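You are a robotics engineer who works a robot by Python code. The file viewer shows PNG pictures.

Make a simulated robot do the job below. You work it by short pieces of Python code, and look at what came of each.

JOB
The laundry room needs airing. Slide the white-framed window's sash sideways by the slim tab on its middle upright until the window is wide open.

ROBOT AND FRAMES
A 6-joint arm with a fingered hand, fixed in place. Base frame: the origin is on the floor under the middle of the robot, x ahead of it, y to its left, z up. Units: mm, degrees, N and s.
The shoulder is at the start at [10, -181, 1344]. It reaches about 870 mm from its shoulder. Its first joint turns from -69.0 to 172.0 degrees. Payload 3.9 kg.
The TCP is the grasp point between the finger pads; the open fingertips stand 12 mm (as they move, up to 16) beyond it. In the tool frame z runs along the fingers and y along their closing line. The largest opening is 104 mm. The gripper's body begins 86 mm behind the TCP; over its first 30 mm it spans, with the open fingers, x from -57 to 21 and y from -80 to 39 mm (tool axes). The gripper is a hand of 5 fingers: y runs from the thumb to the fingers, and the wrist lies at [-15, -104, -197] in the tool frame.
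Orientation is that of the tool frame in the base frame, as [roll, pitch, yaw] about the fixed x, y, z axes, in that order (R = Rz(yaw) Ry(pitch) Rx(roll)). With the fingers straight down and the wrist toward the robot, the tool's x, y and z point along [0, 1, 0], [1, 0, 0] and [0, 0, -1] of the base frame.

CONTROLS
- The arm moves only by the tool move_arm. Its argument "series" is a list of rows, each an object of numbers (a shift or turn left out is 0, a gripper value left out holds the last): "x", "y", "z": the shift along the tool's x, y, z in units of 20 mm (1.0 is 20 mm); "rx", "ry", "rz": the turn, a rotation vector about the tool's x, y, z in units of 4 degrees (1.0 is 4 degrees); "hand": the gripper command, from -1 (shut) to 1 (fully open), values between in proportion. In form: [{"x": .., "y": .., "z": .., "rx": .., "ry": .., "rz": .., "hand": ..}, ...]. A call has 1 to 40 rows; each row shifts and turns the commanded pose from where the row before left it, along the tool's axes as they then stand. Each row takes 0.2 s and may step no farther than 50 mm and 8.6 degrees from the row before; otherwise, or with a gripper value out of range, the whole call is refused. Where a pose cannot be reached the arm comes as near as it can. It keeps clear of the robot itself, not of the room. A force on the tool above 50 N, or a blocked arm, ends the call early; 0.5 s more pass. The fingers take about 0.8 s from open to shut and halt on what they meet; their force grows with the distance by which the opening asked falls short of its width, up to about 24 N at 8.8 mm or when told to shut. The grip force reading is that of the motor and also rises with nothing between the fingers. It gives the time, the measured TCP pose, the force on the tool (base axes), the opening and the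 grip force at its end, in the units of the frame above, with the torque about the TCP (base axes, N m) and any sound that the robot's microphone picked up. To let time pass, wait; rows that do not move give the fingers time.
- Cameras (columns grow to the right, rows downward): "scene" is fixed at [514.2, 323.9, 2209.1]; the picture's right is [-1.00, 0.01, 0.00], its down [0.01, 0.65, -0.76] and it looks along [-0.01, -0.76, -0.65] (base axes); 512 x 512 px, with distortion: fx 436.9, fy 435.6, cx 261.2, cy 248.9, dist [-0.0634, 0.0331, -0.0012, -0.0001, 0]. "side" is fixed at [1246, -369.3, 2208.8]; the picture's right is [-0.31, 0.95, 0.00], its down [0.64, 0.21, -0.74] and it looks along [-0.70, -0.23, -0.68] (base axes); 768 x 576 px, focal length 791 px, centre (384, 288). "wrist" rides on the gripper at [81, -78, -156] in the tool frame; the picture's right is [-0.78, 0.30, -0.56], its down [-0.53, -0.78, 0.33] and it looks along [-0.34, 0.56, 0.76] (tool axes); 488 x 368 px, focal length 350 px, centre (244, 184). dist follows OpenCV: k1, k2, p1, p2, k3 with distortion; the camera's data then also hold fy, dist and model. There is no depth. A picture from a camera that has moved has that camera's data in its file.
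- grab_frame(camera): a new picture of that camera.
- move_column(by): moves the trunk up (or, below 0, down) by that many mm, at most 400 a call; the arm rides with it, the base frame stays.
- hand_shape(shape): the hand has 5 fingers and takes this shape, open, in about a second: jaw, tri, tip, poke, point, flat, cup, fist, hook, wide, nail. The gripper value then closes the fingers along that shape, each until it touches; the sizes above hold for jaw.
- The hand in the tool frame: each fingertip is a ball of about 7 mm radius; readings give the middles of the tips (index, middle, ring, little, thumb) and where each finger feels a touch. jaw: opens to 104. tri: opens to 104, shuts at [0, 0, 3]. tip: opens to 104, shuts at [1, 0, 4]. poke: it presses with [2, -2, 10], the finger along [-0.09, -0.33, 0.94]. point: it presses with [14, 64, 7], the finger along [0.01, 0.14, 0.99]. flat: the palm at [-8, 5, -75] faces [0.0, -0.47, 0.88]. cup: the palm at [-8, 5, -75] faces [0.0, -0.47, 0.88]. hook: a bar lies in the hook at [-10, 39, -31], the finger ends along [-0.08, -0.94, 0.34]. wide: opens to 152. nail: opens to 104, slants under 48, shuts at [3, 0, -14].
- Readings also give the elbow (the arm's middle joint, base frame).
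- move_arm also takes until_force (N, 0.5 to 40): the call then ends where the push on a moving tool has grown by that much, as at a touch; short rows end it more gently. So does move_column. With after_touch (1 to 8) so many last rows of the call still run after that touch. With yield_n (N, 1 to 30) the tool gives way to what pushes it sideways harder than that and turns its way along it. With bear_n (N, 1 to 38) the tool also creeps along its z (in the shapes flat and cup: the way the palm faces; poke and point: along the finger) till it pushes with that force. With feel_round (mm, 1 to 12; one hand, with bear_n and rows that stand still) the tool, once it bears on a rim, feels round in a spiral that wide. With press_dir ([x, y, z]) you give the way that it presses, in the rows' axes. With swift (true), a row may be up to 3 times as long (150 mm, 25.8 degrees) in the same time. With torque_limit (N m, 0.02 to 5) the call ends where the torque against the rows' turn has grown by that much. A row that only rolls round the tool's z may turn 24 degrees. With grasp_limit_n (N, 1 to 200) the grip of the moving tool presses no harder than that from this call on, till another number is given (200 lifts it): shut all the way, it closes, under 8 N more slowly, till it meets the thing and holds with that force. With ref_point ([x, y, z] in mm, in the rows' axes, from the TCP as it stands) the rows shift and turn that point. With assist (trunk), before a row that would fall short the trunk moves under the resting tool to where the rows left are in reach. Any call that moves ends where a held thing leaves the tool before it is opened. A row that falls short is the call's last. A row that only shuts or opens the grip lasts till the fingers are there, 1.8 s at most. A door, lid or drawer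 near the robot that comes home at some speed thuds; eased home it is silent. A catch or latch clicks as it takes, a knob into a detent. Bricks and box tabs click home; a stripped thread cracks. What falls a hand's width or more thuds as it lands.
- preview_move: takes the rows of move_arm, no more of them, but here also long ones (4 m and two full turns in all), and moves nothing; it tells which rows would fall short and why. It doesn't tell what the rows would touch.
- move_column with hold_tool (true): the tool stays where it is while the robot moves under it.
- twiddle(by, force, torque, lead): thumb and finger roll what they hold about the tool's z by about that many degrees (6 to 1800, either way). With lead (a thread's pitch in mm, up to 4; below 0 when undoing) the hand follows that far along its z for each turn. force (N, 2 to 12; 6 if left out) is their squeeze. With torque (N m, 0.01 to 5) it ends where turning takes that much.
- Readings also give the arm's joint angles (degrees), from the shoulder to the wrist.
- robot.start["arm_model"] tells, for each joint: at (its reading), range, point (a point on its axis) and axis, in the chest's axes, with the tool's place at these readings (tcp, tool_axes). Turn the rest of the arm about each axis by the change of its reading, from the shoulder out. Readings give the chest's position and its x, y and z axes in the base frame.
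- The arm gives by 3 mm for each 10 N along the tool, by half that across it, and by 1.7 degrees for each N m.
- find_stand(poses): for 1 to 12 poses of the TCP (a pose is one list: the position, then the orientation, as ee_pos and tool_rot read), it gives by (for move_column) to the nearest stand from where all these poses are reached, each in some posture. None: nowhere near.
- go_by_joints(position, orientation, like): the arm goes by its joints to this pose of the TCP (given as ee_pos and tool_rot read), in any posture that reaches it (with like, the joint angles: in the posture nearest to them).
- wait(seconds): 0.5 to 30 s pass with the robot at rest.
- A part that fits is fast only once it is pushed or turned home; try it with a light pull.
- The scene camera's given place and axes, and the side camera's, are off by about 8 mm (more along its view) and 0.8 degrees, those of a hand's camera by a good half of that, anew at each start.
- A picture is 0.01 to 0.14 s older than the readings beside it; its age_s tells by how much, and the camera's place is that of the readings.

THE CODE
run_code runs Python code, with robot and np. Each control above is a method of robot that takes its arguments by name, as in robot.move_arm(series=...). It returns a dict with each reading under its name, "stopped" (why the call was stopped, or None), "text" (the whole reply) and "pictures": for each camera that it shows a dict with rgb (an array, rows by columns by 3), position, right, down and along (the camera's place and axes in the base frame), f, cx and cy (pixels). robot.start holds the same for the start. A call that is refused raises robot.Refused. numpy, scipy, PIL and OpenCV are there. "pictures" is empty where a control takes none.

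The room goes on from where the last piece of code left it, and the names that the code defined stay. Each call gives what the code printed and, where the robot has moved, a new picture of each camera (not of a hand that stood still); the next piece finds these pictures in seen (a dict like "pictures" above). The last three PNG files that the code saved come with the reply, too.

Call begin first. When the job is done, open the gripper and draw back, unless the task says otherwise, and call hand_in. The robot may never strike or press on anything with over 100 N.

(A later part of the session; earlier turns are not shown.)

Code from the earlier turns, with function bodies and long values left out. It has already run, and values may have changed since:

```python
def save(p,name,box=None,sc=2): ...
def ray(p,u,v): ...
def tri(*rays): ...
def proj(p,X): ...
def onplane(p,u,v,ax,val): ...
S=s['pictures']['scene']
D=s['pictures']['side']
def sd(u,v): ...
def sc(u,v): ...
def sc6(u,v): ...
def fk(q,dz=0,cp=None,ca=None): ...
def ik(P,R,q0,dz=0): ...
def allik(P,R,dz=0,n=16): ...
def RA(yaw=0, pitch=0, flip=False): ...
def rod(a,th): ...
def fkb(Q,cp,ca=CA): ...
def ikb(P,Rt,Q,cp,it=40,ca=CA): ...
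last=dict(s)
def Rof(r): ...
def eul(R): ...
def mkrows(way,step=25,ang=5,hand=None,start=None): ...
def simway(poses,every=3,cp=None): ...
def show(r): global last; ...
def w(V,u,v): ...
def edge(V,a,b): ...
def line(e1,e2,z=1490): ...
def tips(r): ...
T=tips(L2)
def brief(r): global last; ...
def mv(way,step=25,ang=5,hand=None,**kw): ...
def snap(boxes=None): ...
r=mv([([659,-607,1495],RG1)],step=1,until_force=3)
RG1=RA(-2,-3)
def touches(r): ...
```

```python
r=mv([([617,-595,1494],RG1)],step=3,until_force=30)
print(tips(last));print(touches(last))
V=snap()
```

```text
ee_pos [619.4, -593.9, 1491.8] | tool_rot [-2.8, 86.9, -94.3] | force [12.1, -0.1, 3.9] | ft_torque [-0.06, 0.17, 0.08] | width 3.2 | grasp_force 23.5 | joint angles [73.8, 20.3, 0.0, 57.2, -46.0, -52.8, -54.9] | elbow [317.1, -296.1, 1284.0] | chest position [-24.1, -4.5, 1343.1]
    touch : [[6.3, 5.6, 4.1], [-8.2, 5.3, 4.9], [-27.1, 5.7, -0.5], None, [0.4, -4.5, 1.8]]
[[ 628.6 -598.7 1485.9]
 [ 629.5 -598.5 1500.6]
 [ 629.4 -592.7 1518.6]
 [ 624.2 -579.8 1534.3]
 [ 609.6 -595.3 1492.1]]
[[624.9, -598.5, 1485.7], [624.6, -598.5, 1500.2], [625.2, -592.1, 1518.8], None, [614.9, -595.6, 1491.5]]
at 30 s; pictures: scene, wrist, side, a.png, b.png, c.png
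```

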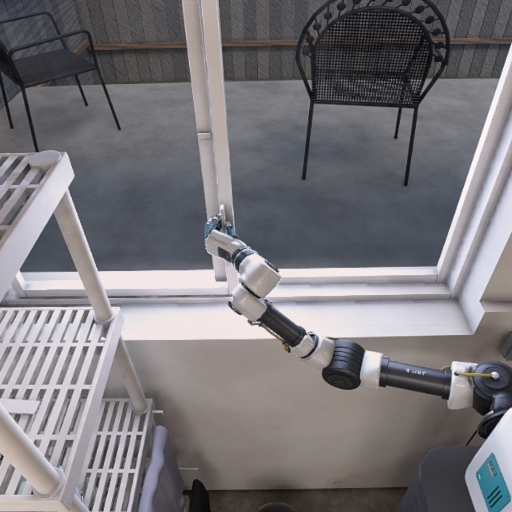

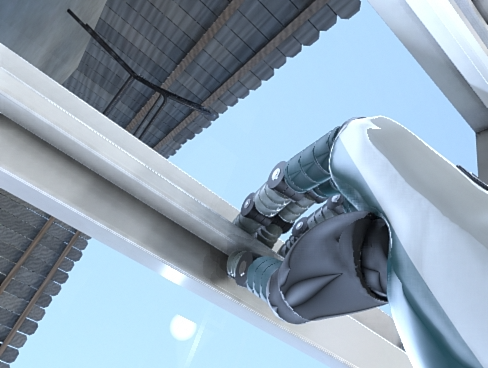

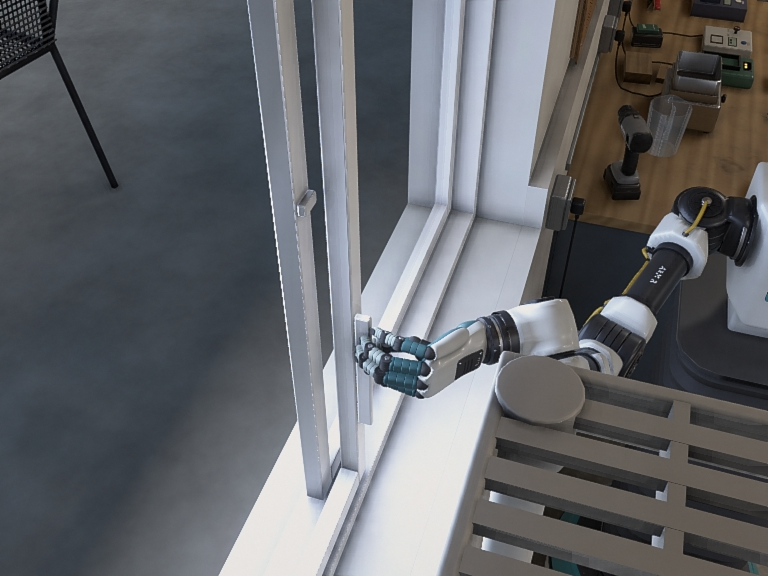

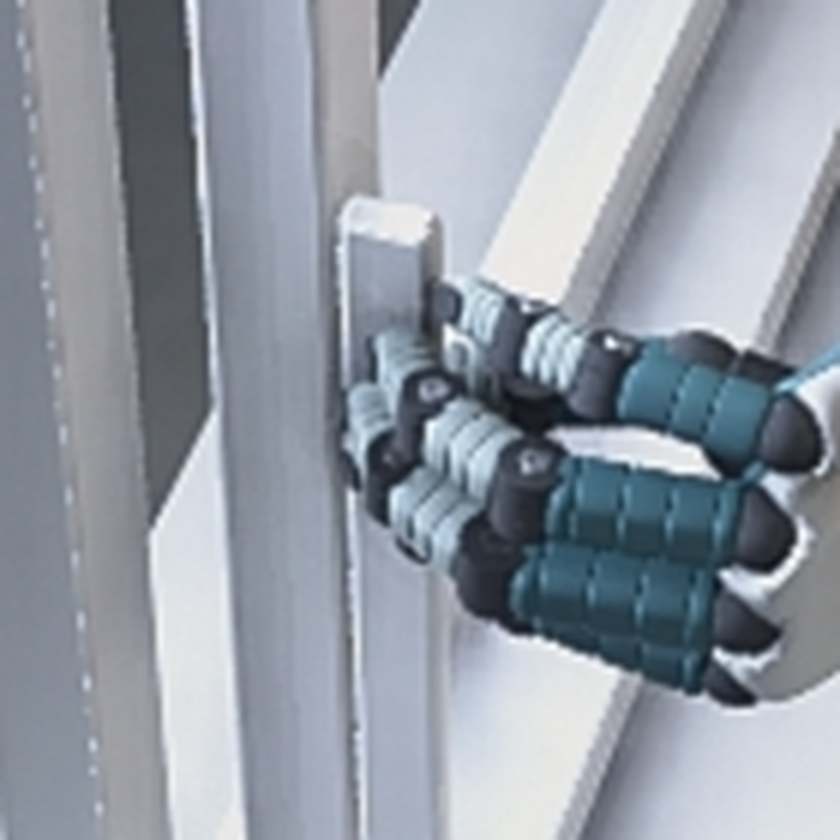

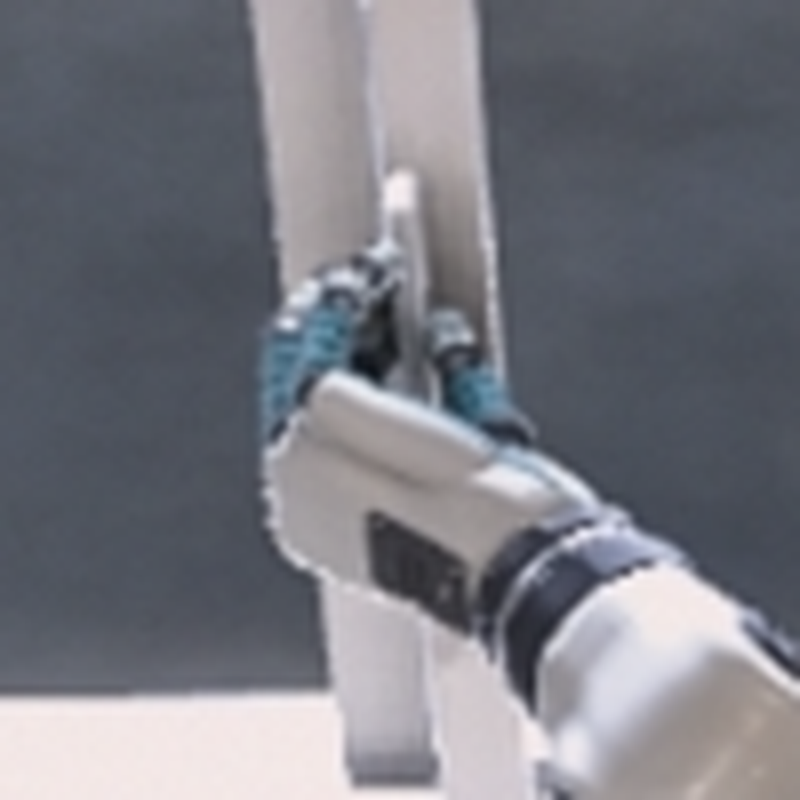

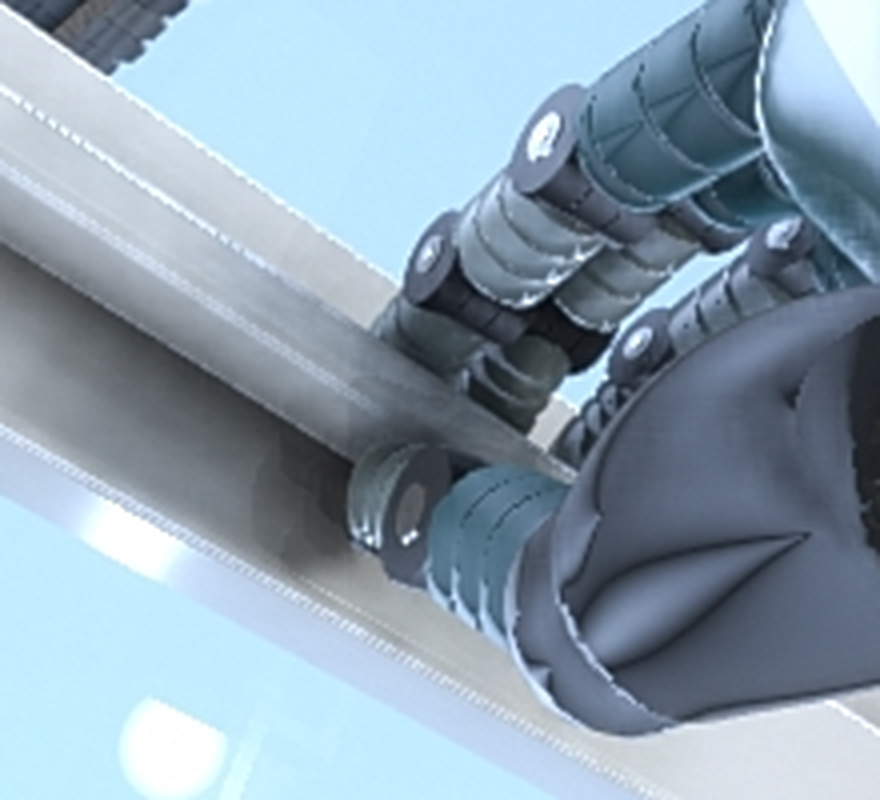

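```python
def shift(d,step=5,R=None,**kw):
    R=Rof(last) if R is None else R
    d=np.array(d,float);n=max(1,int(np.ceil(np.linalg.norm(d)/step)))
    v=R.T@d/n/20
    return brief(robot.move_arm(series=[dict(x=float(v[0]),y=float(v[1]),z=float(v[2]))]*n,**kw))
for k in range(2):
    r=shift([-65,0,0],until_force=20)
    print(touches(last))
    if r['stopped'] or abs(r['force'][1])>8: break
V=snap()
```

```text
ee_pos [554.3, -594.3, 1492.4] | tool_rot [-4.5, 87.0, -96.0] | force [12.0, -1.0, 3.3] | ft_torque [-0.01, 0.15, 0.11] | width 3.0 | grasp_force 23.4 | joint angles [65.0, 24.7, 0.0, 78.2, -35.9, -63.6, -63.6] | elbow [296.6, -321.3, 1243.6] | chest position [-24.3, -4.8, 1343.0]
    touch : [[6.3, 5.3, 3.7], [-10.8, 4.6, 4.7], [-27.8, 4.9, -0.1], None, [-1.2, -5.7, 1.8]]
[[559.5, -598.5, 1486.3], [558.8, -598.6, 1503.4], [559.4, -592.9, 1520.1], None, [548.6, -595.9, 1493.7]]
ee_pos [490.6, -594.4, 1490.9] | tool_rot [-16.8, 87.3, -108.3] | force [11.7, -4.5, 3.1] | ft_torque [0.04, 0.19, 0.08] | width 3.0 | grasp_force 24.6 | joint angles [58.2, 31.1, 0.0, 94.9, -27.8, -74.6, -67.4] | elbow [268.0, -352.5, 1218.8] | chest position [-23.1, -5.6, 1343.3]
    touch : [[6.9, 5.0, 4.8], [-14.1, 4.9, 2.9], [-28.4, 4.5, -0.2], None, [-2.1, -3.9, 2.2]]
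[[495.4, -599.6, 1484.2], [495.6, -596.8, 1505.0], [495.5, -593.0, 1519.2], None, [486.7, -596.4, 1493.1]]
at 36 s; pictures: scene, wrist, side, a.png, b.png, c.png
```

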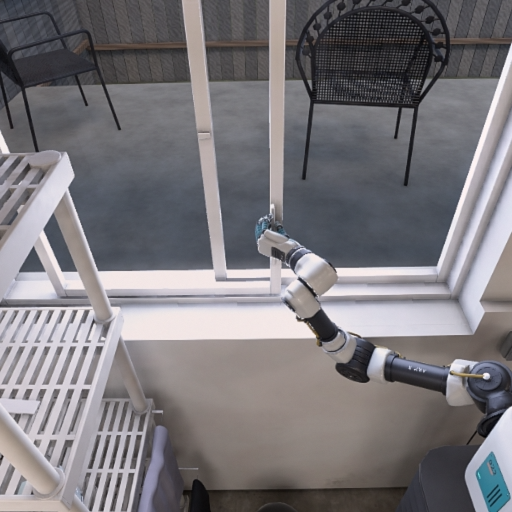

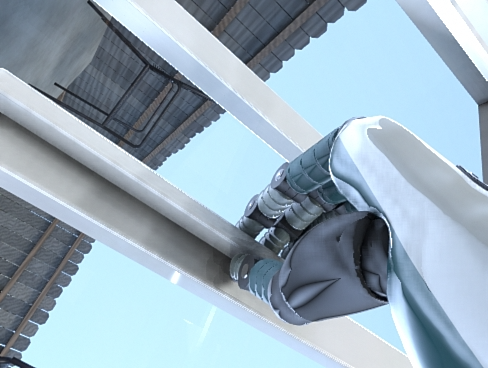

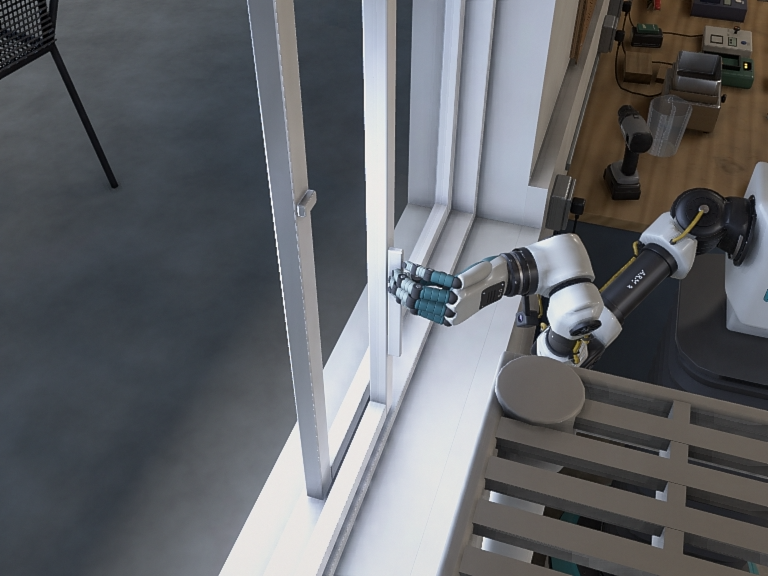

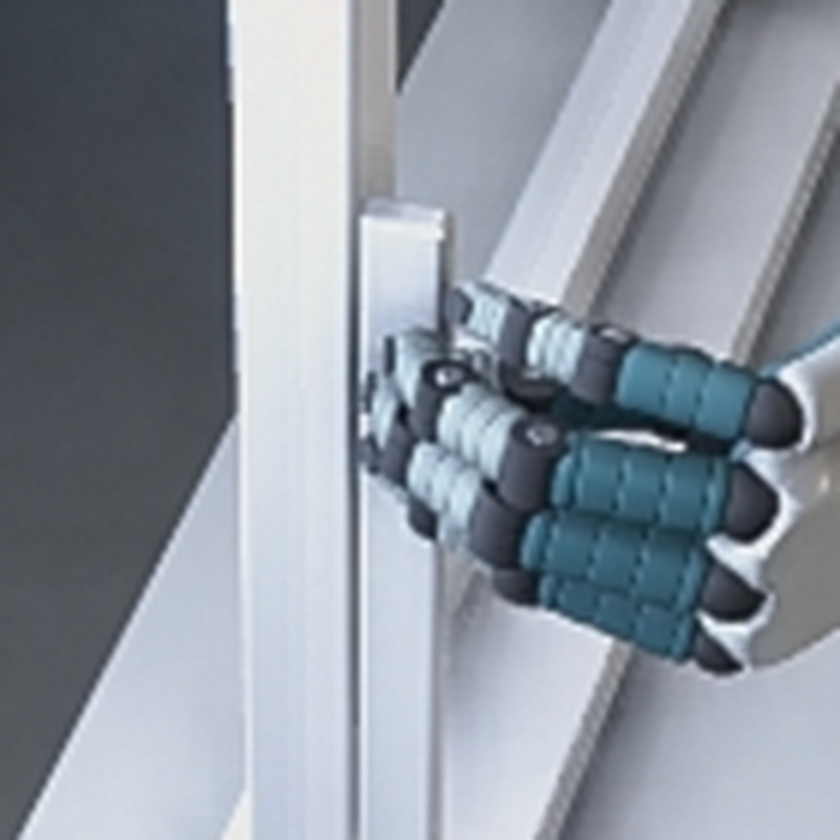

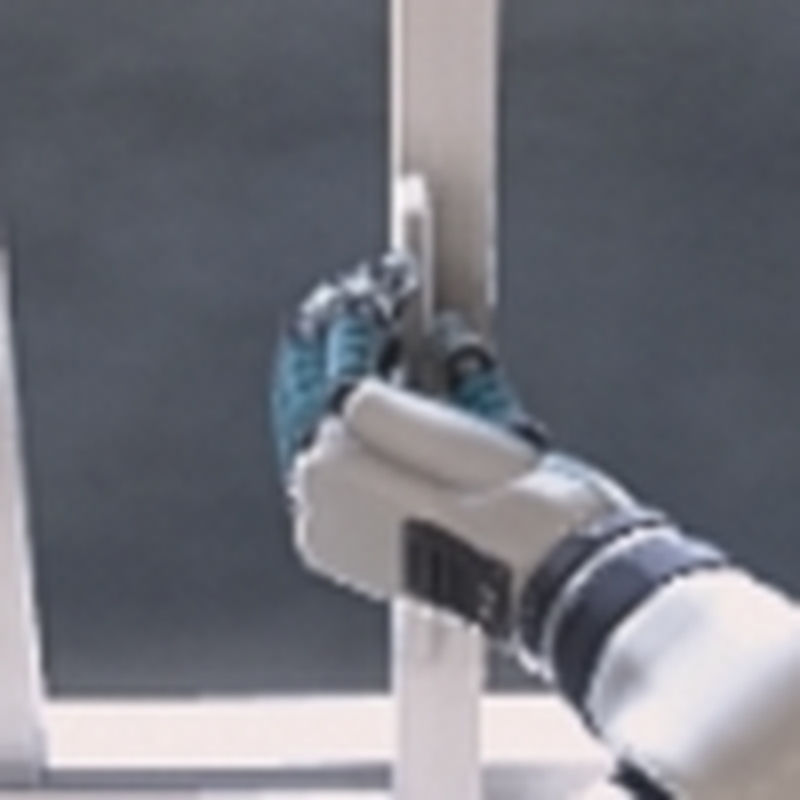

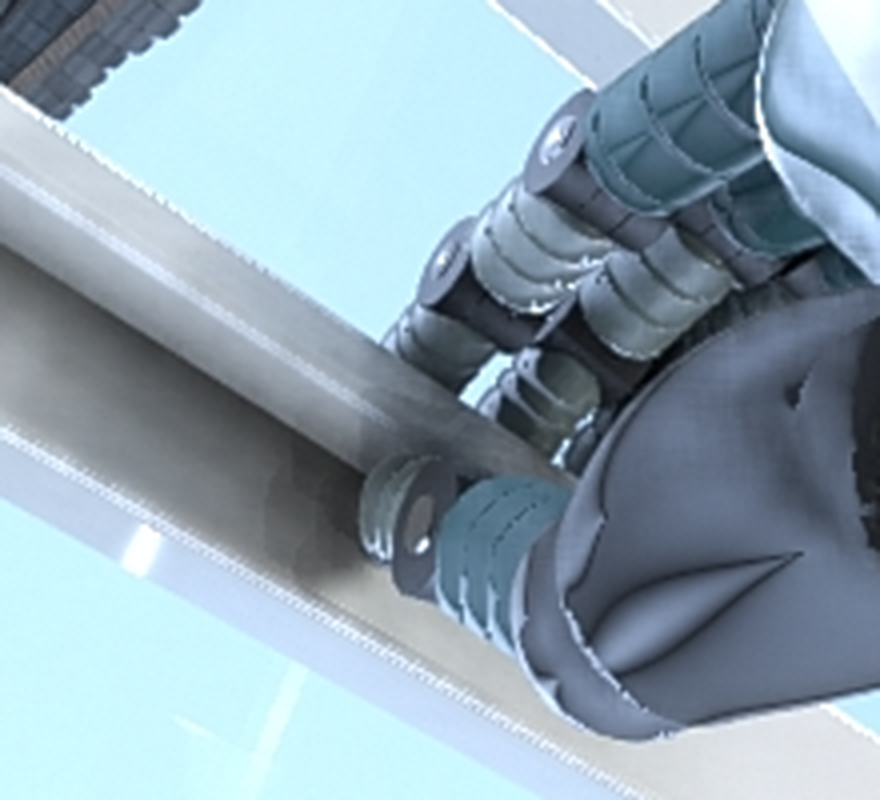

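```python
brief(robot.move_arm(series=[{'hand':-0.5}]))
brief(robot.wait(seconds=0.5))
shift([0,45,0],step=8)
r=brief(robot.move_column(by=-120,hold_tool=True))
print(r['text'])
```

```text
ee_pos [489.2, -592.6, 1491.2] | tool_rot [-15.7, 87.2, -107.2] | force [0.2, -0.2, 0.7] | ft_torque [0.01, 0.02, -0.01] | width 28.1 | grasp_force 0.0 | joint angles [58.3, 30.9, 0.0, 94.0, -28.0, -74.1, -67.2] | elbow [267.5, -349.2, 1220.7] | chest position [-27.4, -4.7, 1342.5]
    mean force : [2.62, -0.68, 1.05]
ee_pos [489.0, -592.4, 1491.5] | tool_rot [-14.5, 87.4, -105.9] | force [0.2, -0.2, 0.1] | ft_torque [0.02, 0.03, 0.01] | width 28.4 | grasp_force 0.0 | joint angles [58.3, 30.9, 0.0, 94.0, -28.0, -74.1, -67.2] | elbow [267.5, -349.2, 1220.7] | chest position [-27.6, -4.8, 1342.5]
    mean force : [0.12, 0.34, 0.0]
ee_pos [484.6, -548.9, 1492.1] | tool_rot [-4.6, 86.9, -96.5] | force [-0.6, 1.1, 0.1] | ft_torque [-0.02, -0.02, -0.02] | width 28.4 | grasp_force 0.0 | joint angles [58.4, 24.0, 0.0, 98.1, -34.9, -76.9, -69.9] | elbow [282.8, -316.3, 1208.8] | chest position [-27.8, -3.5, 1343.2]
ee_pos [484.0, -548.2, 1494.0] | tool_rot [-5.9, 87.0, -97.9] | force [-0.6, -1.4, 0.0] | ft_torque [0.05, 0.0, -0.01] | width 28.4 | grasp_force 0.1 | joint angles [83.9, 19.0, 0.0, 85.1, -37.0, -78.6, -81.8] | elbow [335.5, -289.8, 1200.9] | chest position [-15.5, -3.2, 1221.8]
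time_s: 42.8
ee_pos: [484.0, -548.2, 1494.0]
tool_rot: [-5.9, 87.0, -97.9]
force: [-0.6, -1.4, 0.0]
ft_torque: [0.05, 0.0, -0.01]
width: 28.4
grasp_force: 0.1
shape: jaw
fingertips: [[6.9, 18.9, 3.9], [-10.9, 19.7, 4.0], [-27.6, 20.3, -0.3], [-42.6, 23.2, -12.2], [-0.3, -22.4, 3.0]]
joint angles: [83.9, 19.0, 0.0, 85.1, -37.0, -78.6, -81.8]
elbow: [335.5, -289.8, 1200.9]
trunk travel left (down, up): [-326.0, 131.0]
chest position: [-15.5, -3.2, 1221.8]
chest axes: [[0.9988, 0.0001, -0.0486], [0.0, 1.0, 0.0029], [0.0486, -0.0029, 0.9988]]
at 43 s; pictures: scene, wrist, side
```

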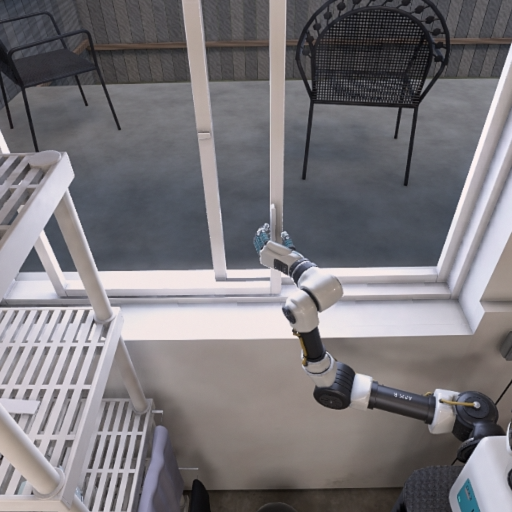

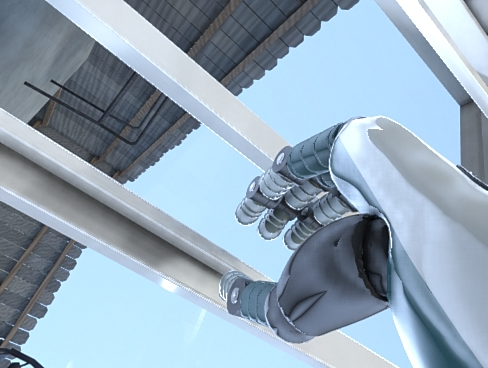

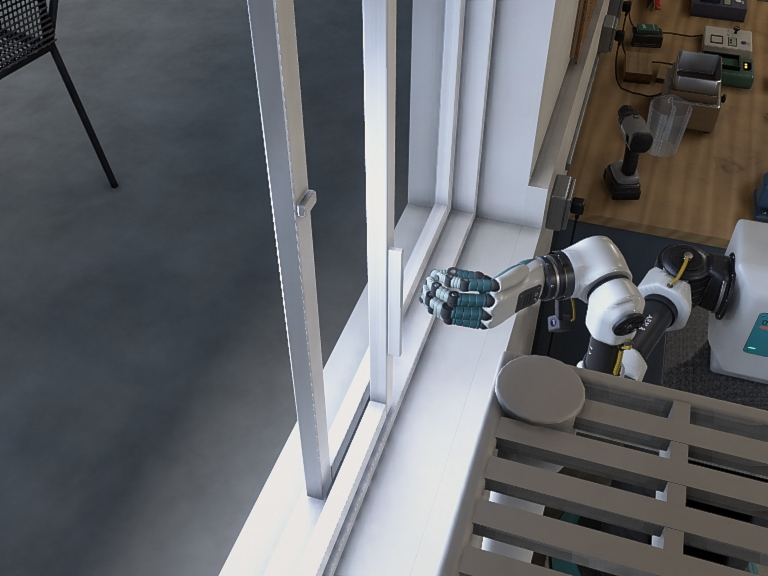

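```python
r=brief(robot.move_column(by=-130,hold_tool=True))
print(r['chest axes'],r['trunk travel left (down, up)'])
RG2=RA(-6,-3)
rows,poses=mkrows([([490,-595,1493],RG2),([150,-595,1493],RG2)])
simway(poses,2)
```

```text
ee_pos [483.8, -548.6, 1493.9] | tool_rot [2.9, 87.1, -89.1] | force [0.4, 0.1, 0.5] | ft_torque [-0.01, 0.0, -0.01] | width 28.4 | grasp_force 0.0 | joint angles [117.7, 14.6, 0.0, 62.2, -42.0, -76.3, -87.5] | elbow [355.1, -266.9, 1206.9] | chest position [20.2, -3.9, 1088.7]
[[0.9834, 0.0005, -0.1815], [0.0, 1.0, 0.0029], [0.1815, -0.0028, 0.9834]] [-196.0, 261.0]
0 [ 486.9 -571.8 1493.5] [118.2  16.9   0.   57.4 -42.7 -72.6 -85.2] err 0.0 elb [ 350.  -279.1 1208.1] wr [ 396.4 -367.3 1498.2]
2 [ 465.7 -595.  1493. ] [118.5  19.5   0.   58.2 -42.  -72.6 -86.6] err 0.0 elb [ 344.8 -293.7 1208. ] wr [ 382.5 -387.4 1497.7]
4 [ 417.1 -595.  1493. ] [117.6  21.5   0.   68.4 -38.5 -79.3 -93.3] err 0.0 elb [ 343.  -304.2 1202.3] wr [ 333.9 -387.4 1497.7]
6 [ 368.6 -595.  1493. ] [118.2  23.5   0.   76.3 -35.9 -85.6 -99.1] err 0.0 elb [ 337.5 -315.1 1203.7] wr [ 285.3 -387.4 1497.7]
8 [ 320. -595. 1493.] [ 120.    25.5    0.    82.5  -33.9  -91.4 -104.5] err 0.0 elb [ 328.9 -325.7 1211. ] wr [ 236.7 -387.4 1497.7]
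10 [ 271.4 -595.  1493. ] [ 123.1   27.4    0.    87.1  -32.5  -96.7 -109.8] err 0.0 elb [ 317.3 -335.3 1223.5] wr [ 188.2 -387.4 1497.7]
12 [ 222.9 -595.  1493. ] [ 127.4   28.9    0.    90.1  -31.9 -101.4 -115.3] err 0.0 elb [ 302.4 -343.  1240.5] wr [ 139.6 -387.4 1497.7]
14 [ 174.3 -595.  1493. ] [ 132.8   29.8    0.    91.7  -32.3 -105.3 -121. ] err 0.0 elb [ 284.1 -347.8 1261.6] wr [  91.  -387.4 1497.7]
15 [ 150. -595. 1493.] [ 135.9   30.1    0.    91.9  -32.8 -106.9 -124. ] err 0.0 elb [ 273.4 -349.  1273.2] wr [  66.7 -387.4 1497.7]
at 45 s; pictures: scene, wrist, side
```

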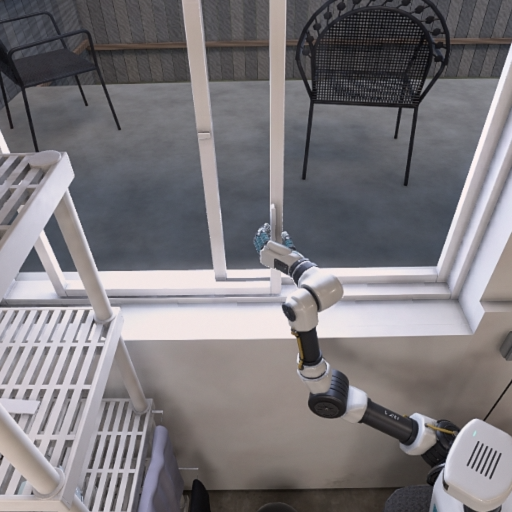

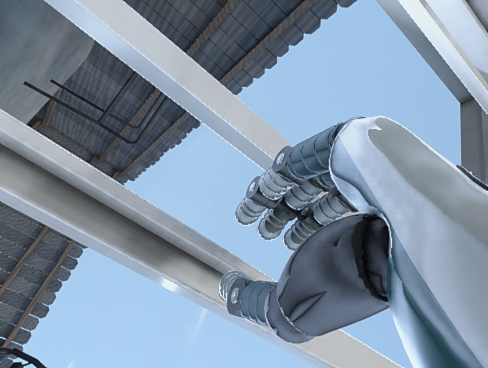

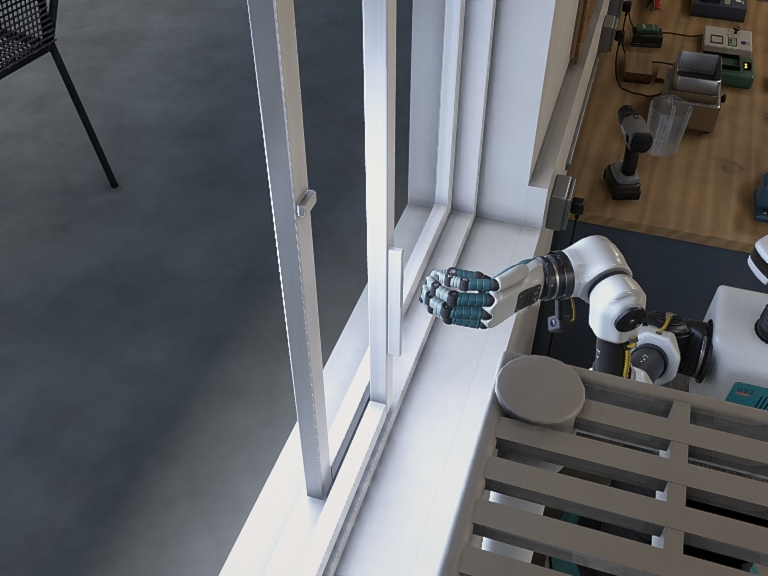

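```python
for yaw,pitch in ((-10,-3),(-20,-3),(-20,-15),(-28,-10)):
    print('yaw',yaw,'pitch',pitch)
    Rr=RA(yaw,pitch)
    rows,poses=mkrows([([490,-595,1500],Rr),([-40,-595,1500],Rr)])
    simway(poses,4)
# where things end, in the corrected scene camera
def corr(p,X,uv):
    q=dict(p);d=proj(p,X);q['cx']=p['cx']+uv[0]-d[0];q['cy']=p['cy']+uv[1]-d[1];return q
Sc=corr(S,T[4],(216.6,253.9));Dc=corr(D,T[4],(445.3,381.5))
def sd(u,v): return ray(Dc,200+u/3-.5,150+v/3-.5)
def sc(u,v): return ray(Sc,u/2.5-.5,v/2.5-.5)
def sc6(u,v): return ray(Sc,150+u/6-.5,160+v/6-.5)
print('tab top front',tri(sd(480,570),sc6(347,292)))
print('sill corner right',tri(sd(1020,235),sc(1185,836)))
print('frame corner inner',tri(sd(828,203),sc(1143,748)))
print('frame track corner',tri(sd(820,190),sc(1128,738)))
print('fixed sash corner',tri(sd(738,166),sc(1092,668)))
save(seen['scene'],'a.png',(380,180,512,380),6)
```

```text
yaw -10 pitch -3
0 [ 486.9 -571.8 1497. ] [119.2  16.4   0.   54.5 -45.8 -71.5 -83.2] err 0.0 elb [ 348.6 -276.4 1213.3] wr [ 403.6 -364.2 1501.7]
4 [ 417.7 -595.  1500. ] [119.   20.3   0.   63.4 -44.4 -76.7 -90.1] err 0.0 elb [ 342.3 -297.7 1210.1] wr [ 349.1 -382.1 1504.7]
8 [ 321.4 -595.  1500. ] [ 120.6   24.     0.    78.7  -39.4  -87.9 -102.7] err 0.0 elb [ 331.1 -317.7 1215. ] wr [ 252.8 -382.1 1504.7]
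12 [ 225. -595. 1500.] [ 127.1   27.3    0.    87.3  -37.   -97.4 -114.1] err 0.0 elb [ 307.1 -334.7 1241.3] wr [ 156.4 -382.1 1504.7]
16 [ 128.6 -595.  1500. ] [ 138.    28.8    0.    89.9  -37.7 -104.  -125.9] err 0.0 elb [ 269.1 -342.8 1283.2] wr [  60.  -382.1 1504.7]
20 [  32.3 -595.  1500. ] [ 152.6   28.     0.    86.7  -42.  -107.  -137.8] err 0.0 elb [ 213.2 -338.6 1331.7] wr [ -36.3 -382.1 1504.7]
23 [ -40. -595. 1500.] [ 165.    26.     0.    80.5  -46.7 -106.7 -145.4] err 0.0 elb [ 158.3 -328.6 1364. ] wr [-108.6 -382.1 1504.6]
yaw -20 pitch -3
0 [ 485.4 -560.2 1495.4] [118.4  15.3   0.   56.3 -47.1 -72.8 -83.1] err 0.0 elb [ 352.2 -270.1 1209.5] wr [ 403.9 -351.9 1500.2]
4 [ 465.9 -595.  1500. ] [122.6  17.5   0.   41.1 -62.9 -67.9 -70.8] err 0.0 elb [ 338.6 -282.6 1229.6] wr [ 435.4 -373.4 1504.7]
8 [ 369.5 -595.  1500. ] [118.6  20.7   0.   65.  -54.  -77.8 -89.3] err 0.0 elb [ 342.3 -300.3 1207.7] wr [ 339.  -373.4 1504.7]
12 [ 273.2 -595.  1500. ] [ 120.9   24.4    0.    79.3  -48.8  -86.5 -103.4] err 0.0 elb [ 329.6 -319.6 1216. ] wr [ 242.6 -373.5 1504.7]
16 [ 176.8 -595.  1500. ] [ 128.    27.4    0.    87.3  -46.2  -93.7 -116.3] err 0.0 elb [ 304.4 -335.3 1245. ] wr [ 146.2 -373.5 1504.7]
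20 [  80.5 -595.  1500. ] [ 139.4   28.6    0.    89.5  -46.4  -98.3 -128.9] err 0.0 elb [ 264.7 -341.6 1288.6] wr [  49.9 -373.5 1504.7]
24 [ -15.9 -595.  1500. ] [ 154.2   27.4    0.    85.9  -49.7  -99.5 -140.8] err 0.0 elb [ 207.  -335.8 1337.2] wr [ -46.5 -373.5 1504.7]
25 [ -40. -595. 1500.] [ 158.2   26.8    0.    84.1  -50.9  -99.3 -143.4] err 0.0 elb [ 189.5 -332.7 1348.5] wr [ -70.6 -373.5 1504.6]
yaw -20 pitch -15
0 [ 485.  -557.9 1495.1] [116.4  15.5   0.   59.8 -45.5 -72.4 -85.9] err 0.0 elb [ 355.9 -271.4 1199.5] wr [ 400.3 -350.9 1492.2]
4 [ 490. -595. 1500.] [114.9  18.8   0.   46.7 -64.3 -58.6 -74.6] err 0.0 elb [ 353.3 -289.9 1190.1] wr [ 458.3 -376.6 1463.5]
8 [ 393.6 -595.  1500. ] [110.4  22.5   0.   71.  -51.7 -68.9 -93.8] err 0.0 elb [ 353.6 -309.9 1164.9] wr [ 361.9 -376.6 1463.5]
12 [ 297.3 -595.  1500. ] [ 111.6   27.2    0.    86.7  -43.4  -79.3 -107.7] err 0.0 elb [ 340.7 -334.1 1169.2] wr [ 265.5 -376.6 1463.5]
16 [ 200.9 -595.  1500. ] [ 117.8   31.6    0.    96.5  -37.5  -88.9 -119.8] err 0.0 elb [ 317.7 -356.5 1195.4] wr [ 169.2 -376.6 1463.5]
20 [ 104.5 -595.  1500. ] [ 129.1   33.9    0.   100.4  -34.9  -96.4 -132.3] err 0.0 elb [ 284.2 -368.  1240.5] wr [  72.8 -376.6 1463.4]
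24 [   8.2 -595.  1500. ] [ 144.9   32.7    0.    98.3  -36.7 -100.3 -146.1] err 0.0 elb [ 235.4 -362.1 1298.9] wr [ -23.6 -376.6 1463.4]
26 [ -40. -595. 1500.] [ 153.8   31.     0.    95.   -39.1 -100.7 -152.6] err 0.0 elb [ 202.9 -353.5 1328.2] wr [ -71.8 -376.6 1463.4]
yaw -28 pitch -10
0 [ 484.8 -556.3 1494.9] [117.3  15.1   0.   58.2 -46.9 -72.9 -84.4] err 0.0 elb [ 354.8 -269.  1204.1] wr [ 402.8 -348.2 1496.1]
4 [ 489.  -587.3 1499. ] [120.7  16.9   0.   36.3 -71.2 -63.4 -65.5] err 0.0 elb [ 344.2 -279.3 1220.6] wr [ 472.4 -364.7 1483.9]
8 [ 417.7 -595.  1500. ] [115.6  19.9   0.   53.5 -67.2 -67.7 -77.7] err 0.0 elb [ 350.2 -295.6 1192.9] wr [ 417.9 -372.1 1480.6]
12 [ 321.4 -595.  1500. ] [113.6  23.7   0.   73.7 -57.8 -75.3 -95.4] err 0.0 elb [ 345.8 -316.1 1181. ] wr [ 321.5 -372.2 1480.5]
16 [ 225. -595. 1500.] [ 117.    27.8    0.    86.6  -51.1  -82.8 -109.9] err 0.0 elb [ 329.5 -337.6 1194.9] wr [ 225.1 -372.2 1480.5]
20 [ 128.6 -595.  1500. ] [ 125.2   31.     0.    93.7  -47.   -89.2 -123.4] err 0.0 elb [ 302.4 -353.8 1228.8] wr [ 128.7 -372.2 1480.5]
24 [  32.3 -595.  1500. ] [ 138.1   31.7    0.    95.1  -46.   -92.9 -136.9] err 0.0 elb [ 262.1 -357.3 1278.2] wr [  32.4 -372.2 1480.5]
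27 [ -40. -595. 1500.] [ 150.    30.3    0.    92.4  -47.6  -93.5 -146.6] err 0.0 elb [ 219.9 -350.2 1319.6] wr [ -39.9 -372.2 1480.5]
tab top front (array([ 658.9, -588.1, 1551.5]), [1.0, 1.0])
sill corner right (array([-103.2, -461.8, 1174.9]), [4.2, 4.2])
frame corner inner (array([ -96.9, -598.7, 1177.3]), [6.0, 6.0])
frame track corner (array([ -73.1, -599.5, 1200.9]), [1.8, 1.8])
fixed sash corner (array([ -21.1, -651.7, 1260.5]), [13.4, 13.4])
at 45 s; pictures: a.png
```

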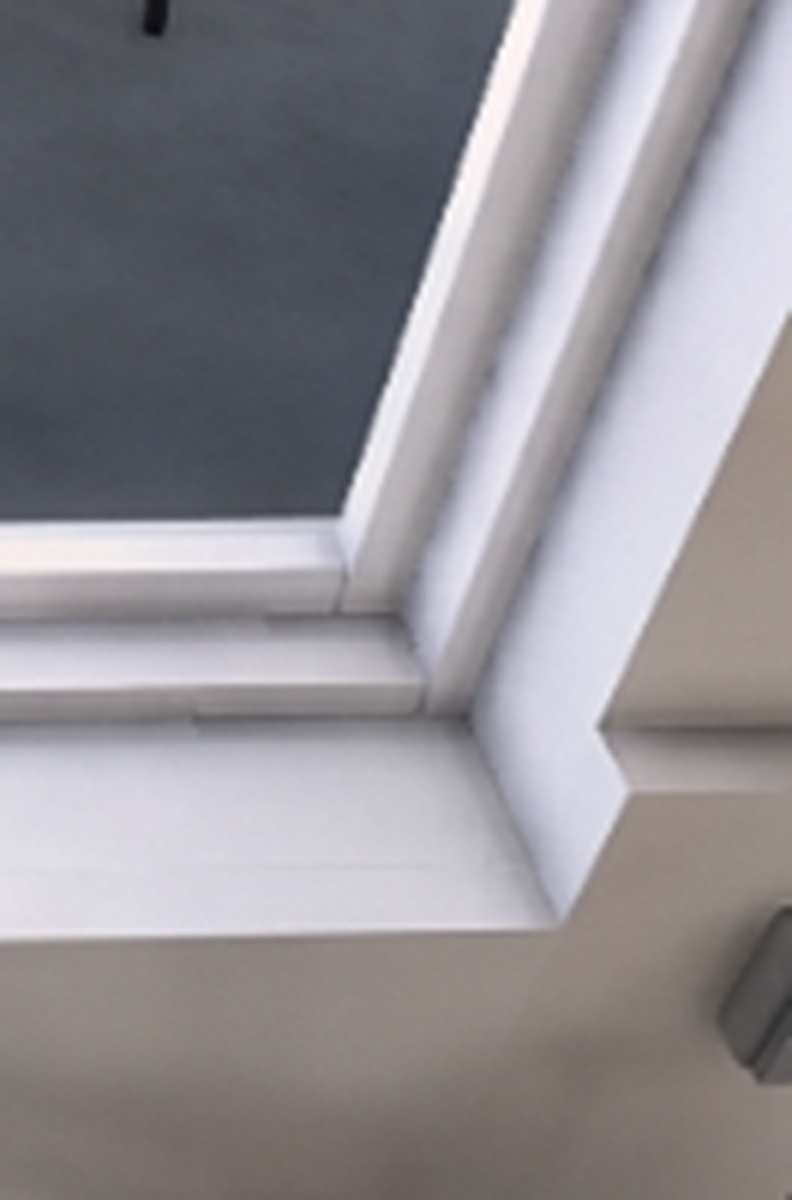

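```python
RG2=RA(-7,-3)
mv([([491,-570,1495],RG2)],step=6,ang=2)
r=mv([([491,-595,1495],RG2)],step=3,until_force=4)
print(tips(last))
if not r['stopped']:
    brief(robot.move_arm(series=[{'hand':-1}]))
    brief(robot.wait(seconds=0.7))
    print(tips(last));print(touches(last))
V=snap()
```

```text
ee_pos [492.0, -569.8, 1494.4] | tool_rot [-5.0, 87.1, -101.8] | force [0.7, 0.3, -0.6] | ft_torque [0.02, -0.01, 0.0] | width 28.4 | grasp_force 0.1 | joint angles [119.4, 15.7, 0.0, 53.5, -47.6, -71.4, -82.3] | elbow [345.8, -269.9, 1212.4] | chest position [20.0, -4.0, 1088.8]
ee_pos [492.1, -594.9, 1493.8] | tool_rot [3.0, 87.1, -94.5] | force [-0.4, -1.1, 0.1] | ft_torque [0.0, 0.01, 0.02] | width 28.4 | grasp_force 0.0 | joint angles [120.6, 18.0, 0.0, 50.1, -46.7, -68.5, -81.2] | elbow [341.8, -286.6, 1220.5] | chest position [20.0, -4.2, 1088.8]
[[ 510.3 -601.6 1487.2]
 [ 511.2 -600.9 1504.9]
 [ 512.4 -595.9 1521.4]
 [ 516.9 -583.7 1535.8]
 [ 469.5 -594.9 1494.2]]
ee_pos [492.3, -594.6, 1492.1] | tool_rot [-3.5, 87.2, -100.8] | force [2.7, 1.1, -0.9] | ft_torque [-0.01, 0.12, 0.03] | width 4.6 | grasp_force 24.2 | joint angles [120.5, 18.0, 0.0, 50.3, -46.4, -68.8, -81.6] | elbow [341.8, -286.6, 1220.5] | chest position [21.1, -3.6, 1088.4]
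    mean force : [1.14, 0.28, 0.13]
    touch : [[0.5, 3.0, 4.5], [-10.8, 3.8, 4.0], [-28.2, 2.0, 0.8], None, [0.0, -6.7, 1.8]]
ee_pos [492.3, -594.5, 1492.4] | tool_rot [-3.5, 87.2, -100.8] | force [1.9, 1.0, 0.6] | ft_torque [0.04, 0.15, 0.06] | width 4.0 | grasp_force 24.4 | joint angles [120.5, 18.0, 0.0, 50.4, -46.4, -68.8, -81.6] | elbow [341.8, -286.6, 1220.5] | chest position [21.4, -3.7, 1088.4]
    mean force : [1.54, 0.4, -0.07]
    touch : [[2.2, 2.4, 4.2], [-10.4, 3.3, 3.6], [-27.8, 2.3, 2.0], None, [-0.2, -6.4, 2.1]]
[[ 498.6 -598.7 1490.7]
 [ 499.9 -598.6 1503.8]
 [ 499.6 -594.8 1519.9]
 [ 498.6 -580.5 1534.2]
 [ 479.5 -595.5 1493. ]]
[[494.1, -599.1, 1490.4], [495.2, -598.0, 1503.0], [494.6, -595.4, 1520.3], None, [485.7, -595.8, 1492.7]]
at 52 s; pictures: scene, wrist, side, a.png, b.png, c.png
```

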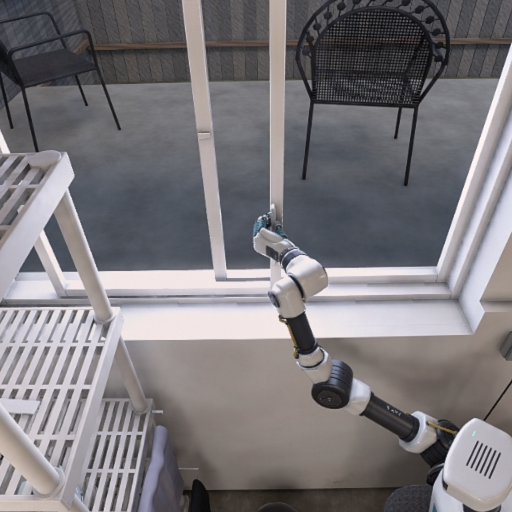

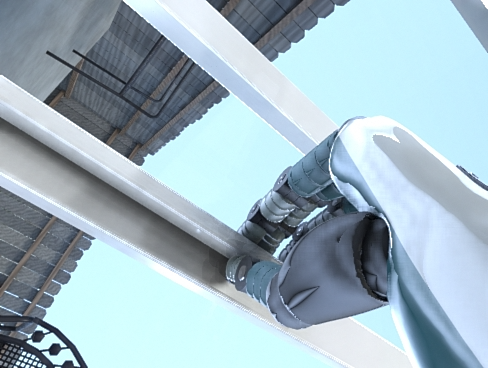

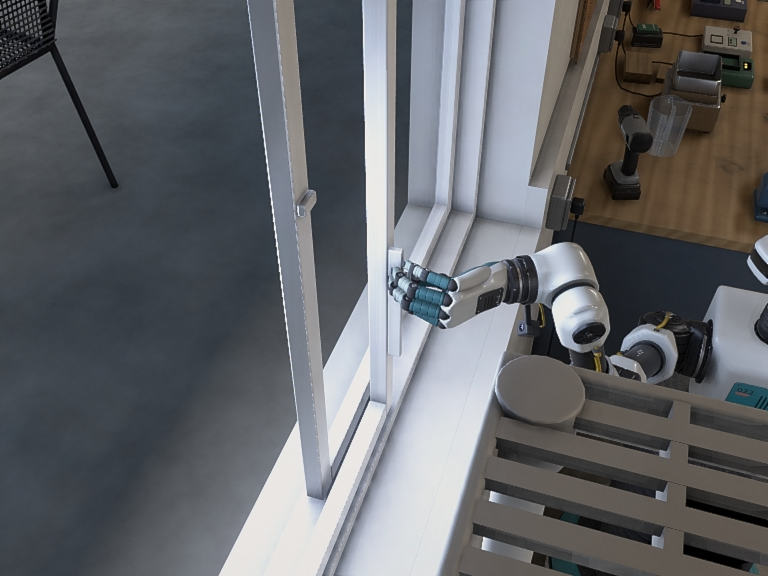

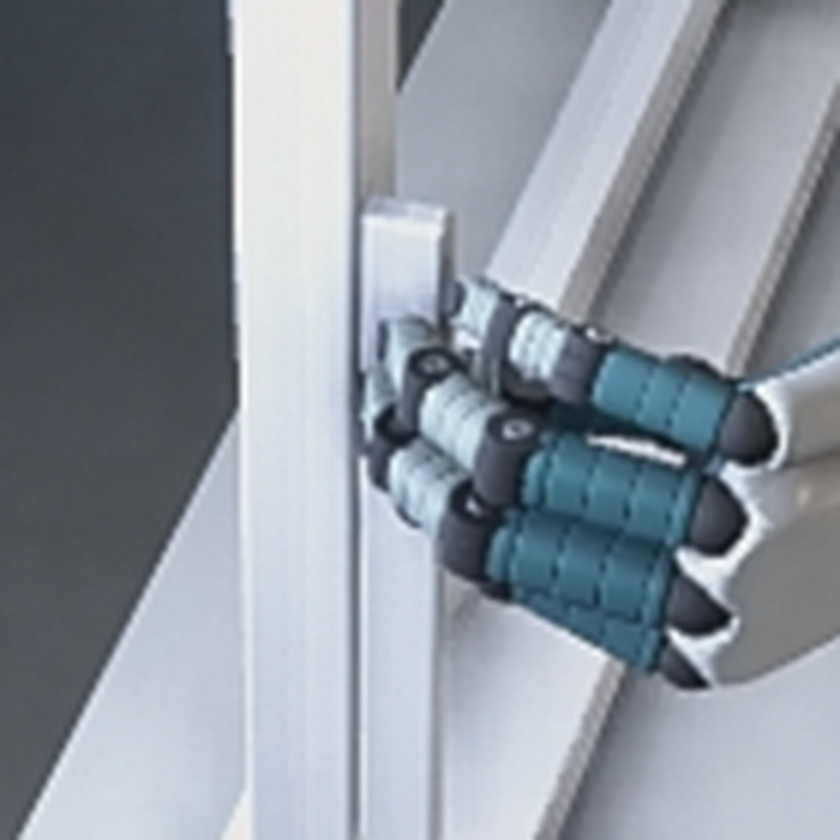

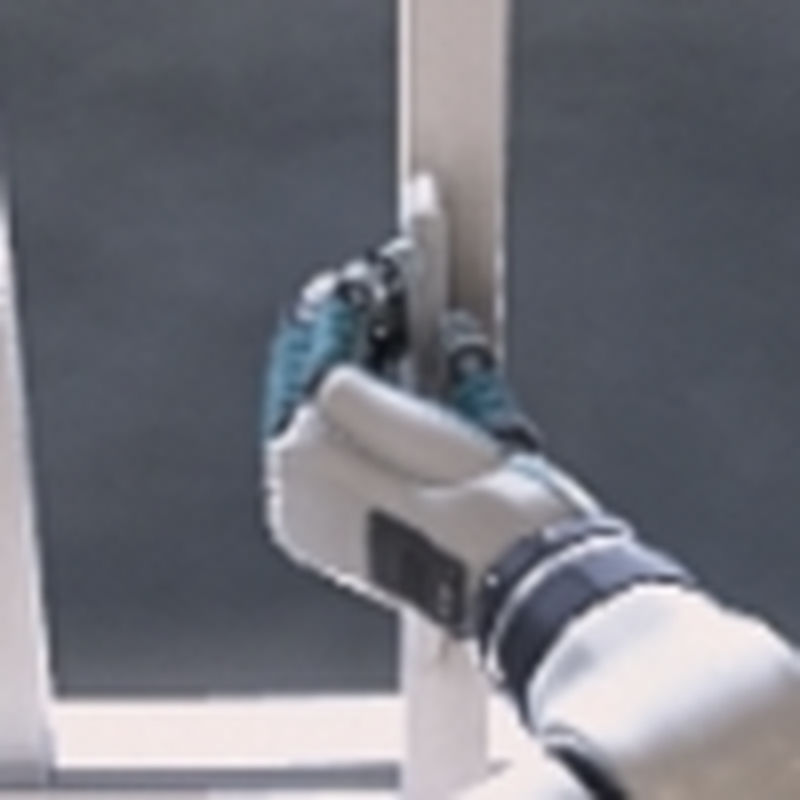

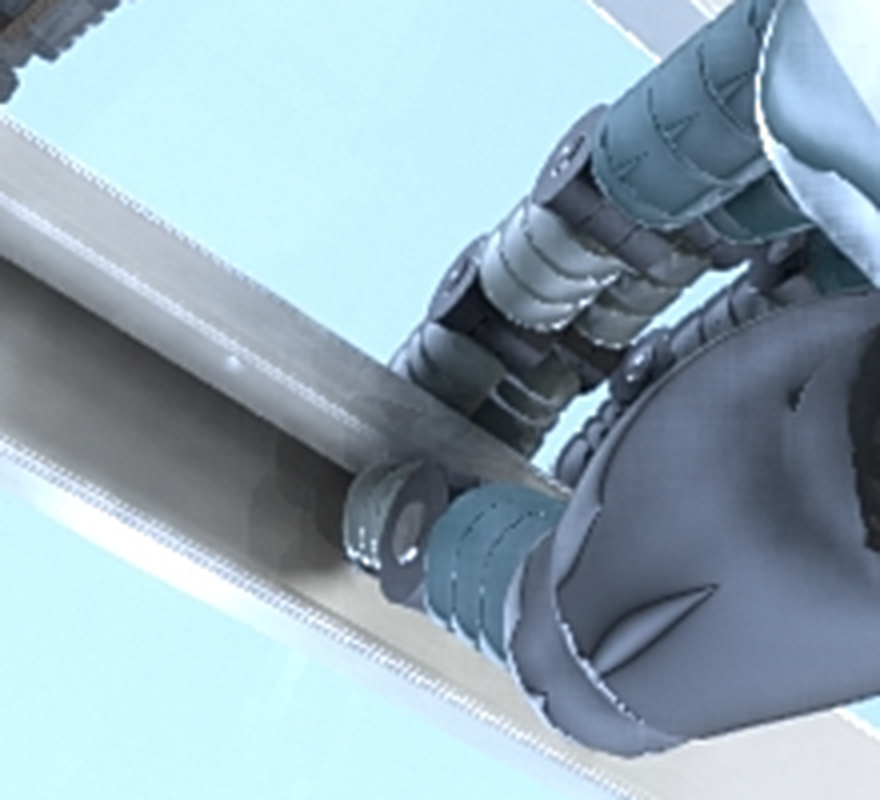

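```python
dy=0
for k in range(5):
    r=shift([-68,dy,0],until_force=25 if k==0 else 18)
    print(touches(last))
    if r['stopped'] or abs(r['force'][1])>10: break
    dy=float(np.clip(r['force'][1]*0.25,-1.5,1.5))
V=snap()
```

```text
ee_pos [429.5, -593.7, 1492.6] | tool_rot [-9.9, 86.9, -106.3] | force [11.1, -2.3, 0.5] | ft_torque [0.06, 0.17, 0.18] | width 2.8 | grasp_force 24.6 | joint angles [118.5, 20.4, 0.0, 66.2, -40.3, -78.4, -92.6] | elbow [342.9, -297.5, 1209.1] | chest position [24.5, -5.3, 1087.1]
    touch : [[6.2, 4.4, 5.4], [-11.9, 5.4, 5.6], [-28.3, 4.0, 1.1], None, [-0.4, -5.0, 1.0]]
[[433.2, -599.9, 1486.7], [434.4, -599.2, 1504.7], [433.8, -593.8, 1520.9], None, [424.4, -594.1, 1493.1]]
ee_pos [360.9, -593.6, 1492.1] | tool_rot [-8.1, 86.9, -104.6] | force [12.1, -3.0, 1.7] | ft_torque [0.04, 0.18, 0.12] | width 2.8 | grasp_force 23.8 | joint angles [119.3, 23.0, 0.0, 77.4, -36.8, -86.9, -100.8] | elbow [333.4, -311.9, 1208.0] | chest position [23.2, -4.7, 1087.1]
    touch : [[6.7, 4.7, 4.7], [-13.1, 5.5, 4.5], [-28.0, 3.5, 1.2], None, [0.0, -6.4, 1.9]]
[[364.9, -599.1, 1485.6], [366.0, -598.0, 1505.4], [364.6, -593.7, 1520.1], None, [354.3, -594.8, 1492.3]]
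ee_pos [291.5, -593.4, 1494.0] | tool_rot [-3.0, 86.6, -99.6] | force [11.6, -2.8, 6.8] | ft_torque [-0.03, 0.07, 0.11] | width 3.4 | grasp_force 24.3 | joint angles [122.5, 25.8, 0.0, 85.0, -34.4, -94.2, -108.4] | elbow [321.0, -324.7, 1222.4] | chest position [22.0, -3.9, 1088.5]
    touch : [[8.5, 3.5, 4.6], [-7.7, 3.7, 4.0], [-26.6, 3.0, 1.7], None, [2.0, -6.2, 1.7]]
[[294.4, -598.9, 1485.8], [294.8, -597.3, 1501.9], [294.5, -593.9, 1520.6], None, [285.1, -594.5, 1492.1]]
ee_pos [226.3, -592.9, 1492.8] | tool_rot [-11.0, 86.7, -107.6] | force [10.9, -0.8, 1.0] | ft_torque [0.02, 0.21, 0.11] | width 3.4 | grasp_force 24.0 | joint angles [128.2, 27.9, 0.0, 89.5, -33.6, -101.0, -116.2] | elbow [303.1, -337.9, 1246.9] | chest position [22.2, -4.0, 1088.4]
    touch : [[5.0, 3.6, 5.0], [-9.4, 4.4, 3.9], [-27.1, 2.8, 0.8], None, [2.0, -6.3, 2.0]]
[[229.2, -598.5, 1488.1], [230.4, -596.8, 1502.4], [229.5, -592.5, 1519.9], None, [219.8, -594.3, 1491.0]]
ee_pos [157.9, -594.1, 1491.9] | tool_rot [-6.3, 86.6, -103.0] | force [11.4, -2.0, 5.1] | ft_torque [0.01, 0.18, 0.06] | width 3.4 | grasp_force 24.0 | joint angles [135.5, 29.1, 0.0, 91.6, -34.1, -106.0, -124.2] | elbow [274.3, -340.6, 1272.1] | chest position [21.6, -3.9, 1088.4]
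    touch : [[5.4, 3.9, 4.9], [-9.9, 4.0, 3.8], [-26.9, 2.8, 0.8], None, [-0.4, -5.9, 1.9]]
[[161.1, -599.7, 1486.8], [161.6, -597.8, 1502.0], [160.9, -593.7, 1518.8], None, [151.8, -595.3, 1492.4]]
at 68 s; pictures: scene, wrist, side, a.png, b.png, c.png
```

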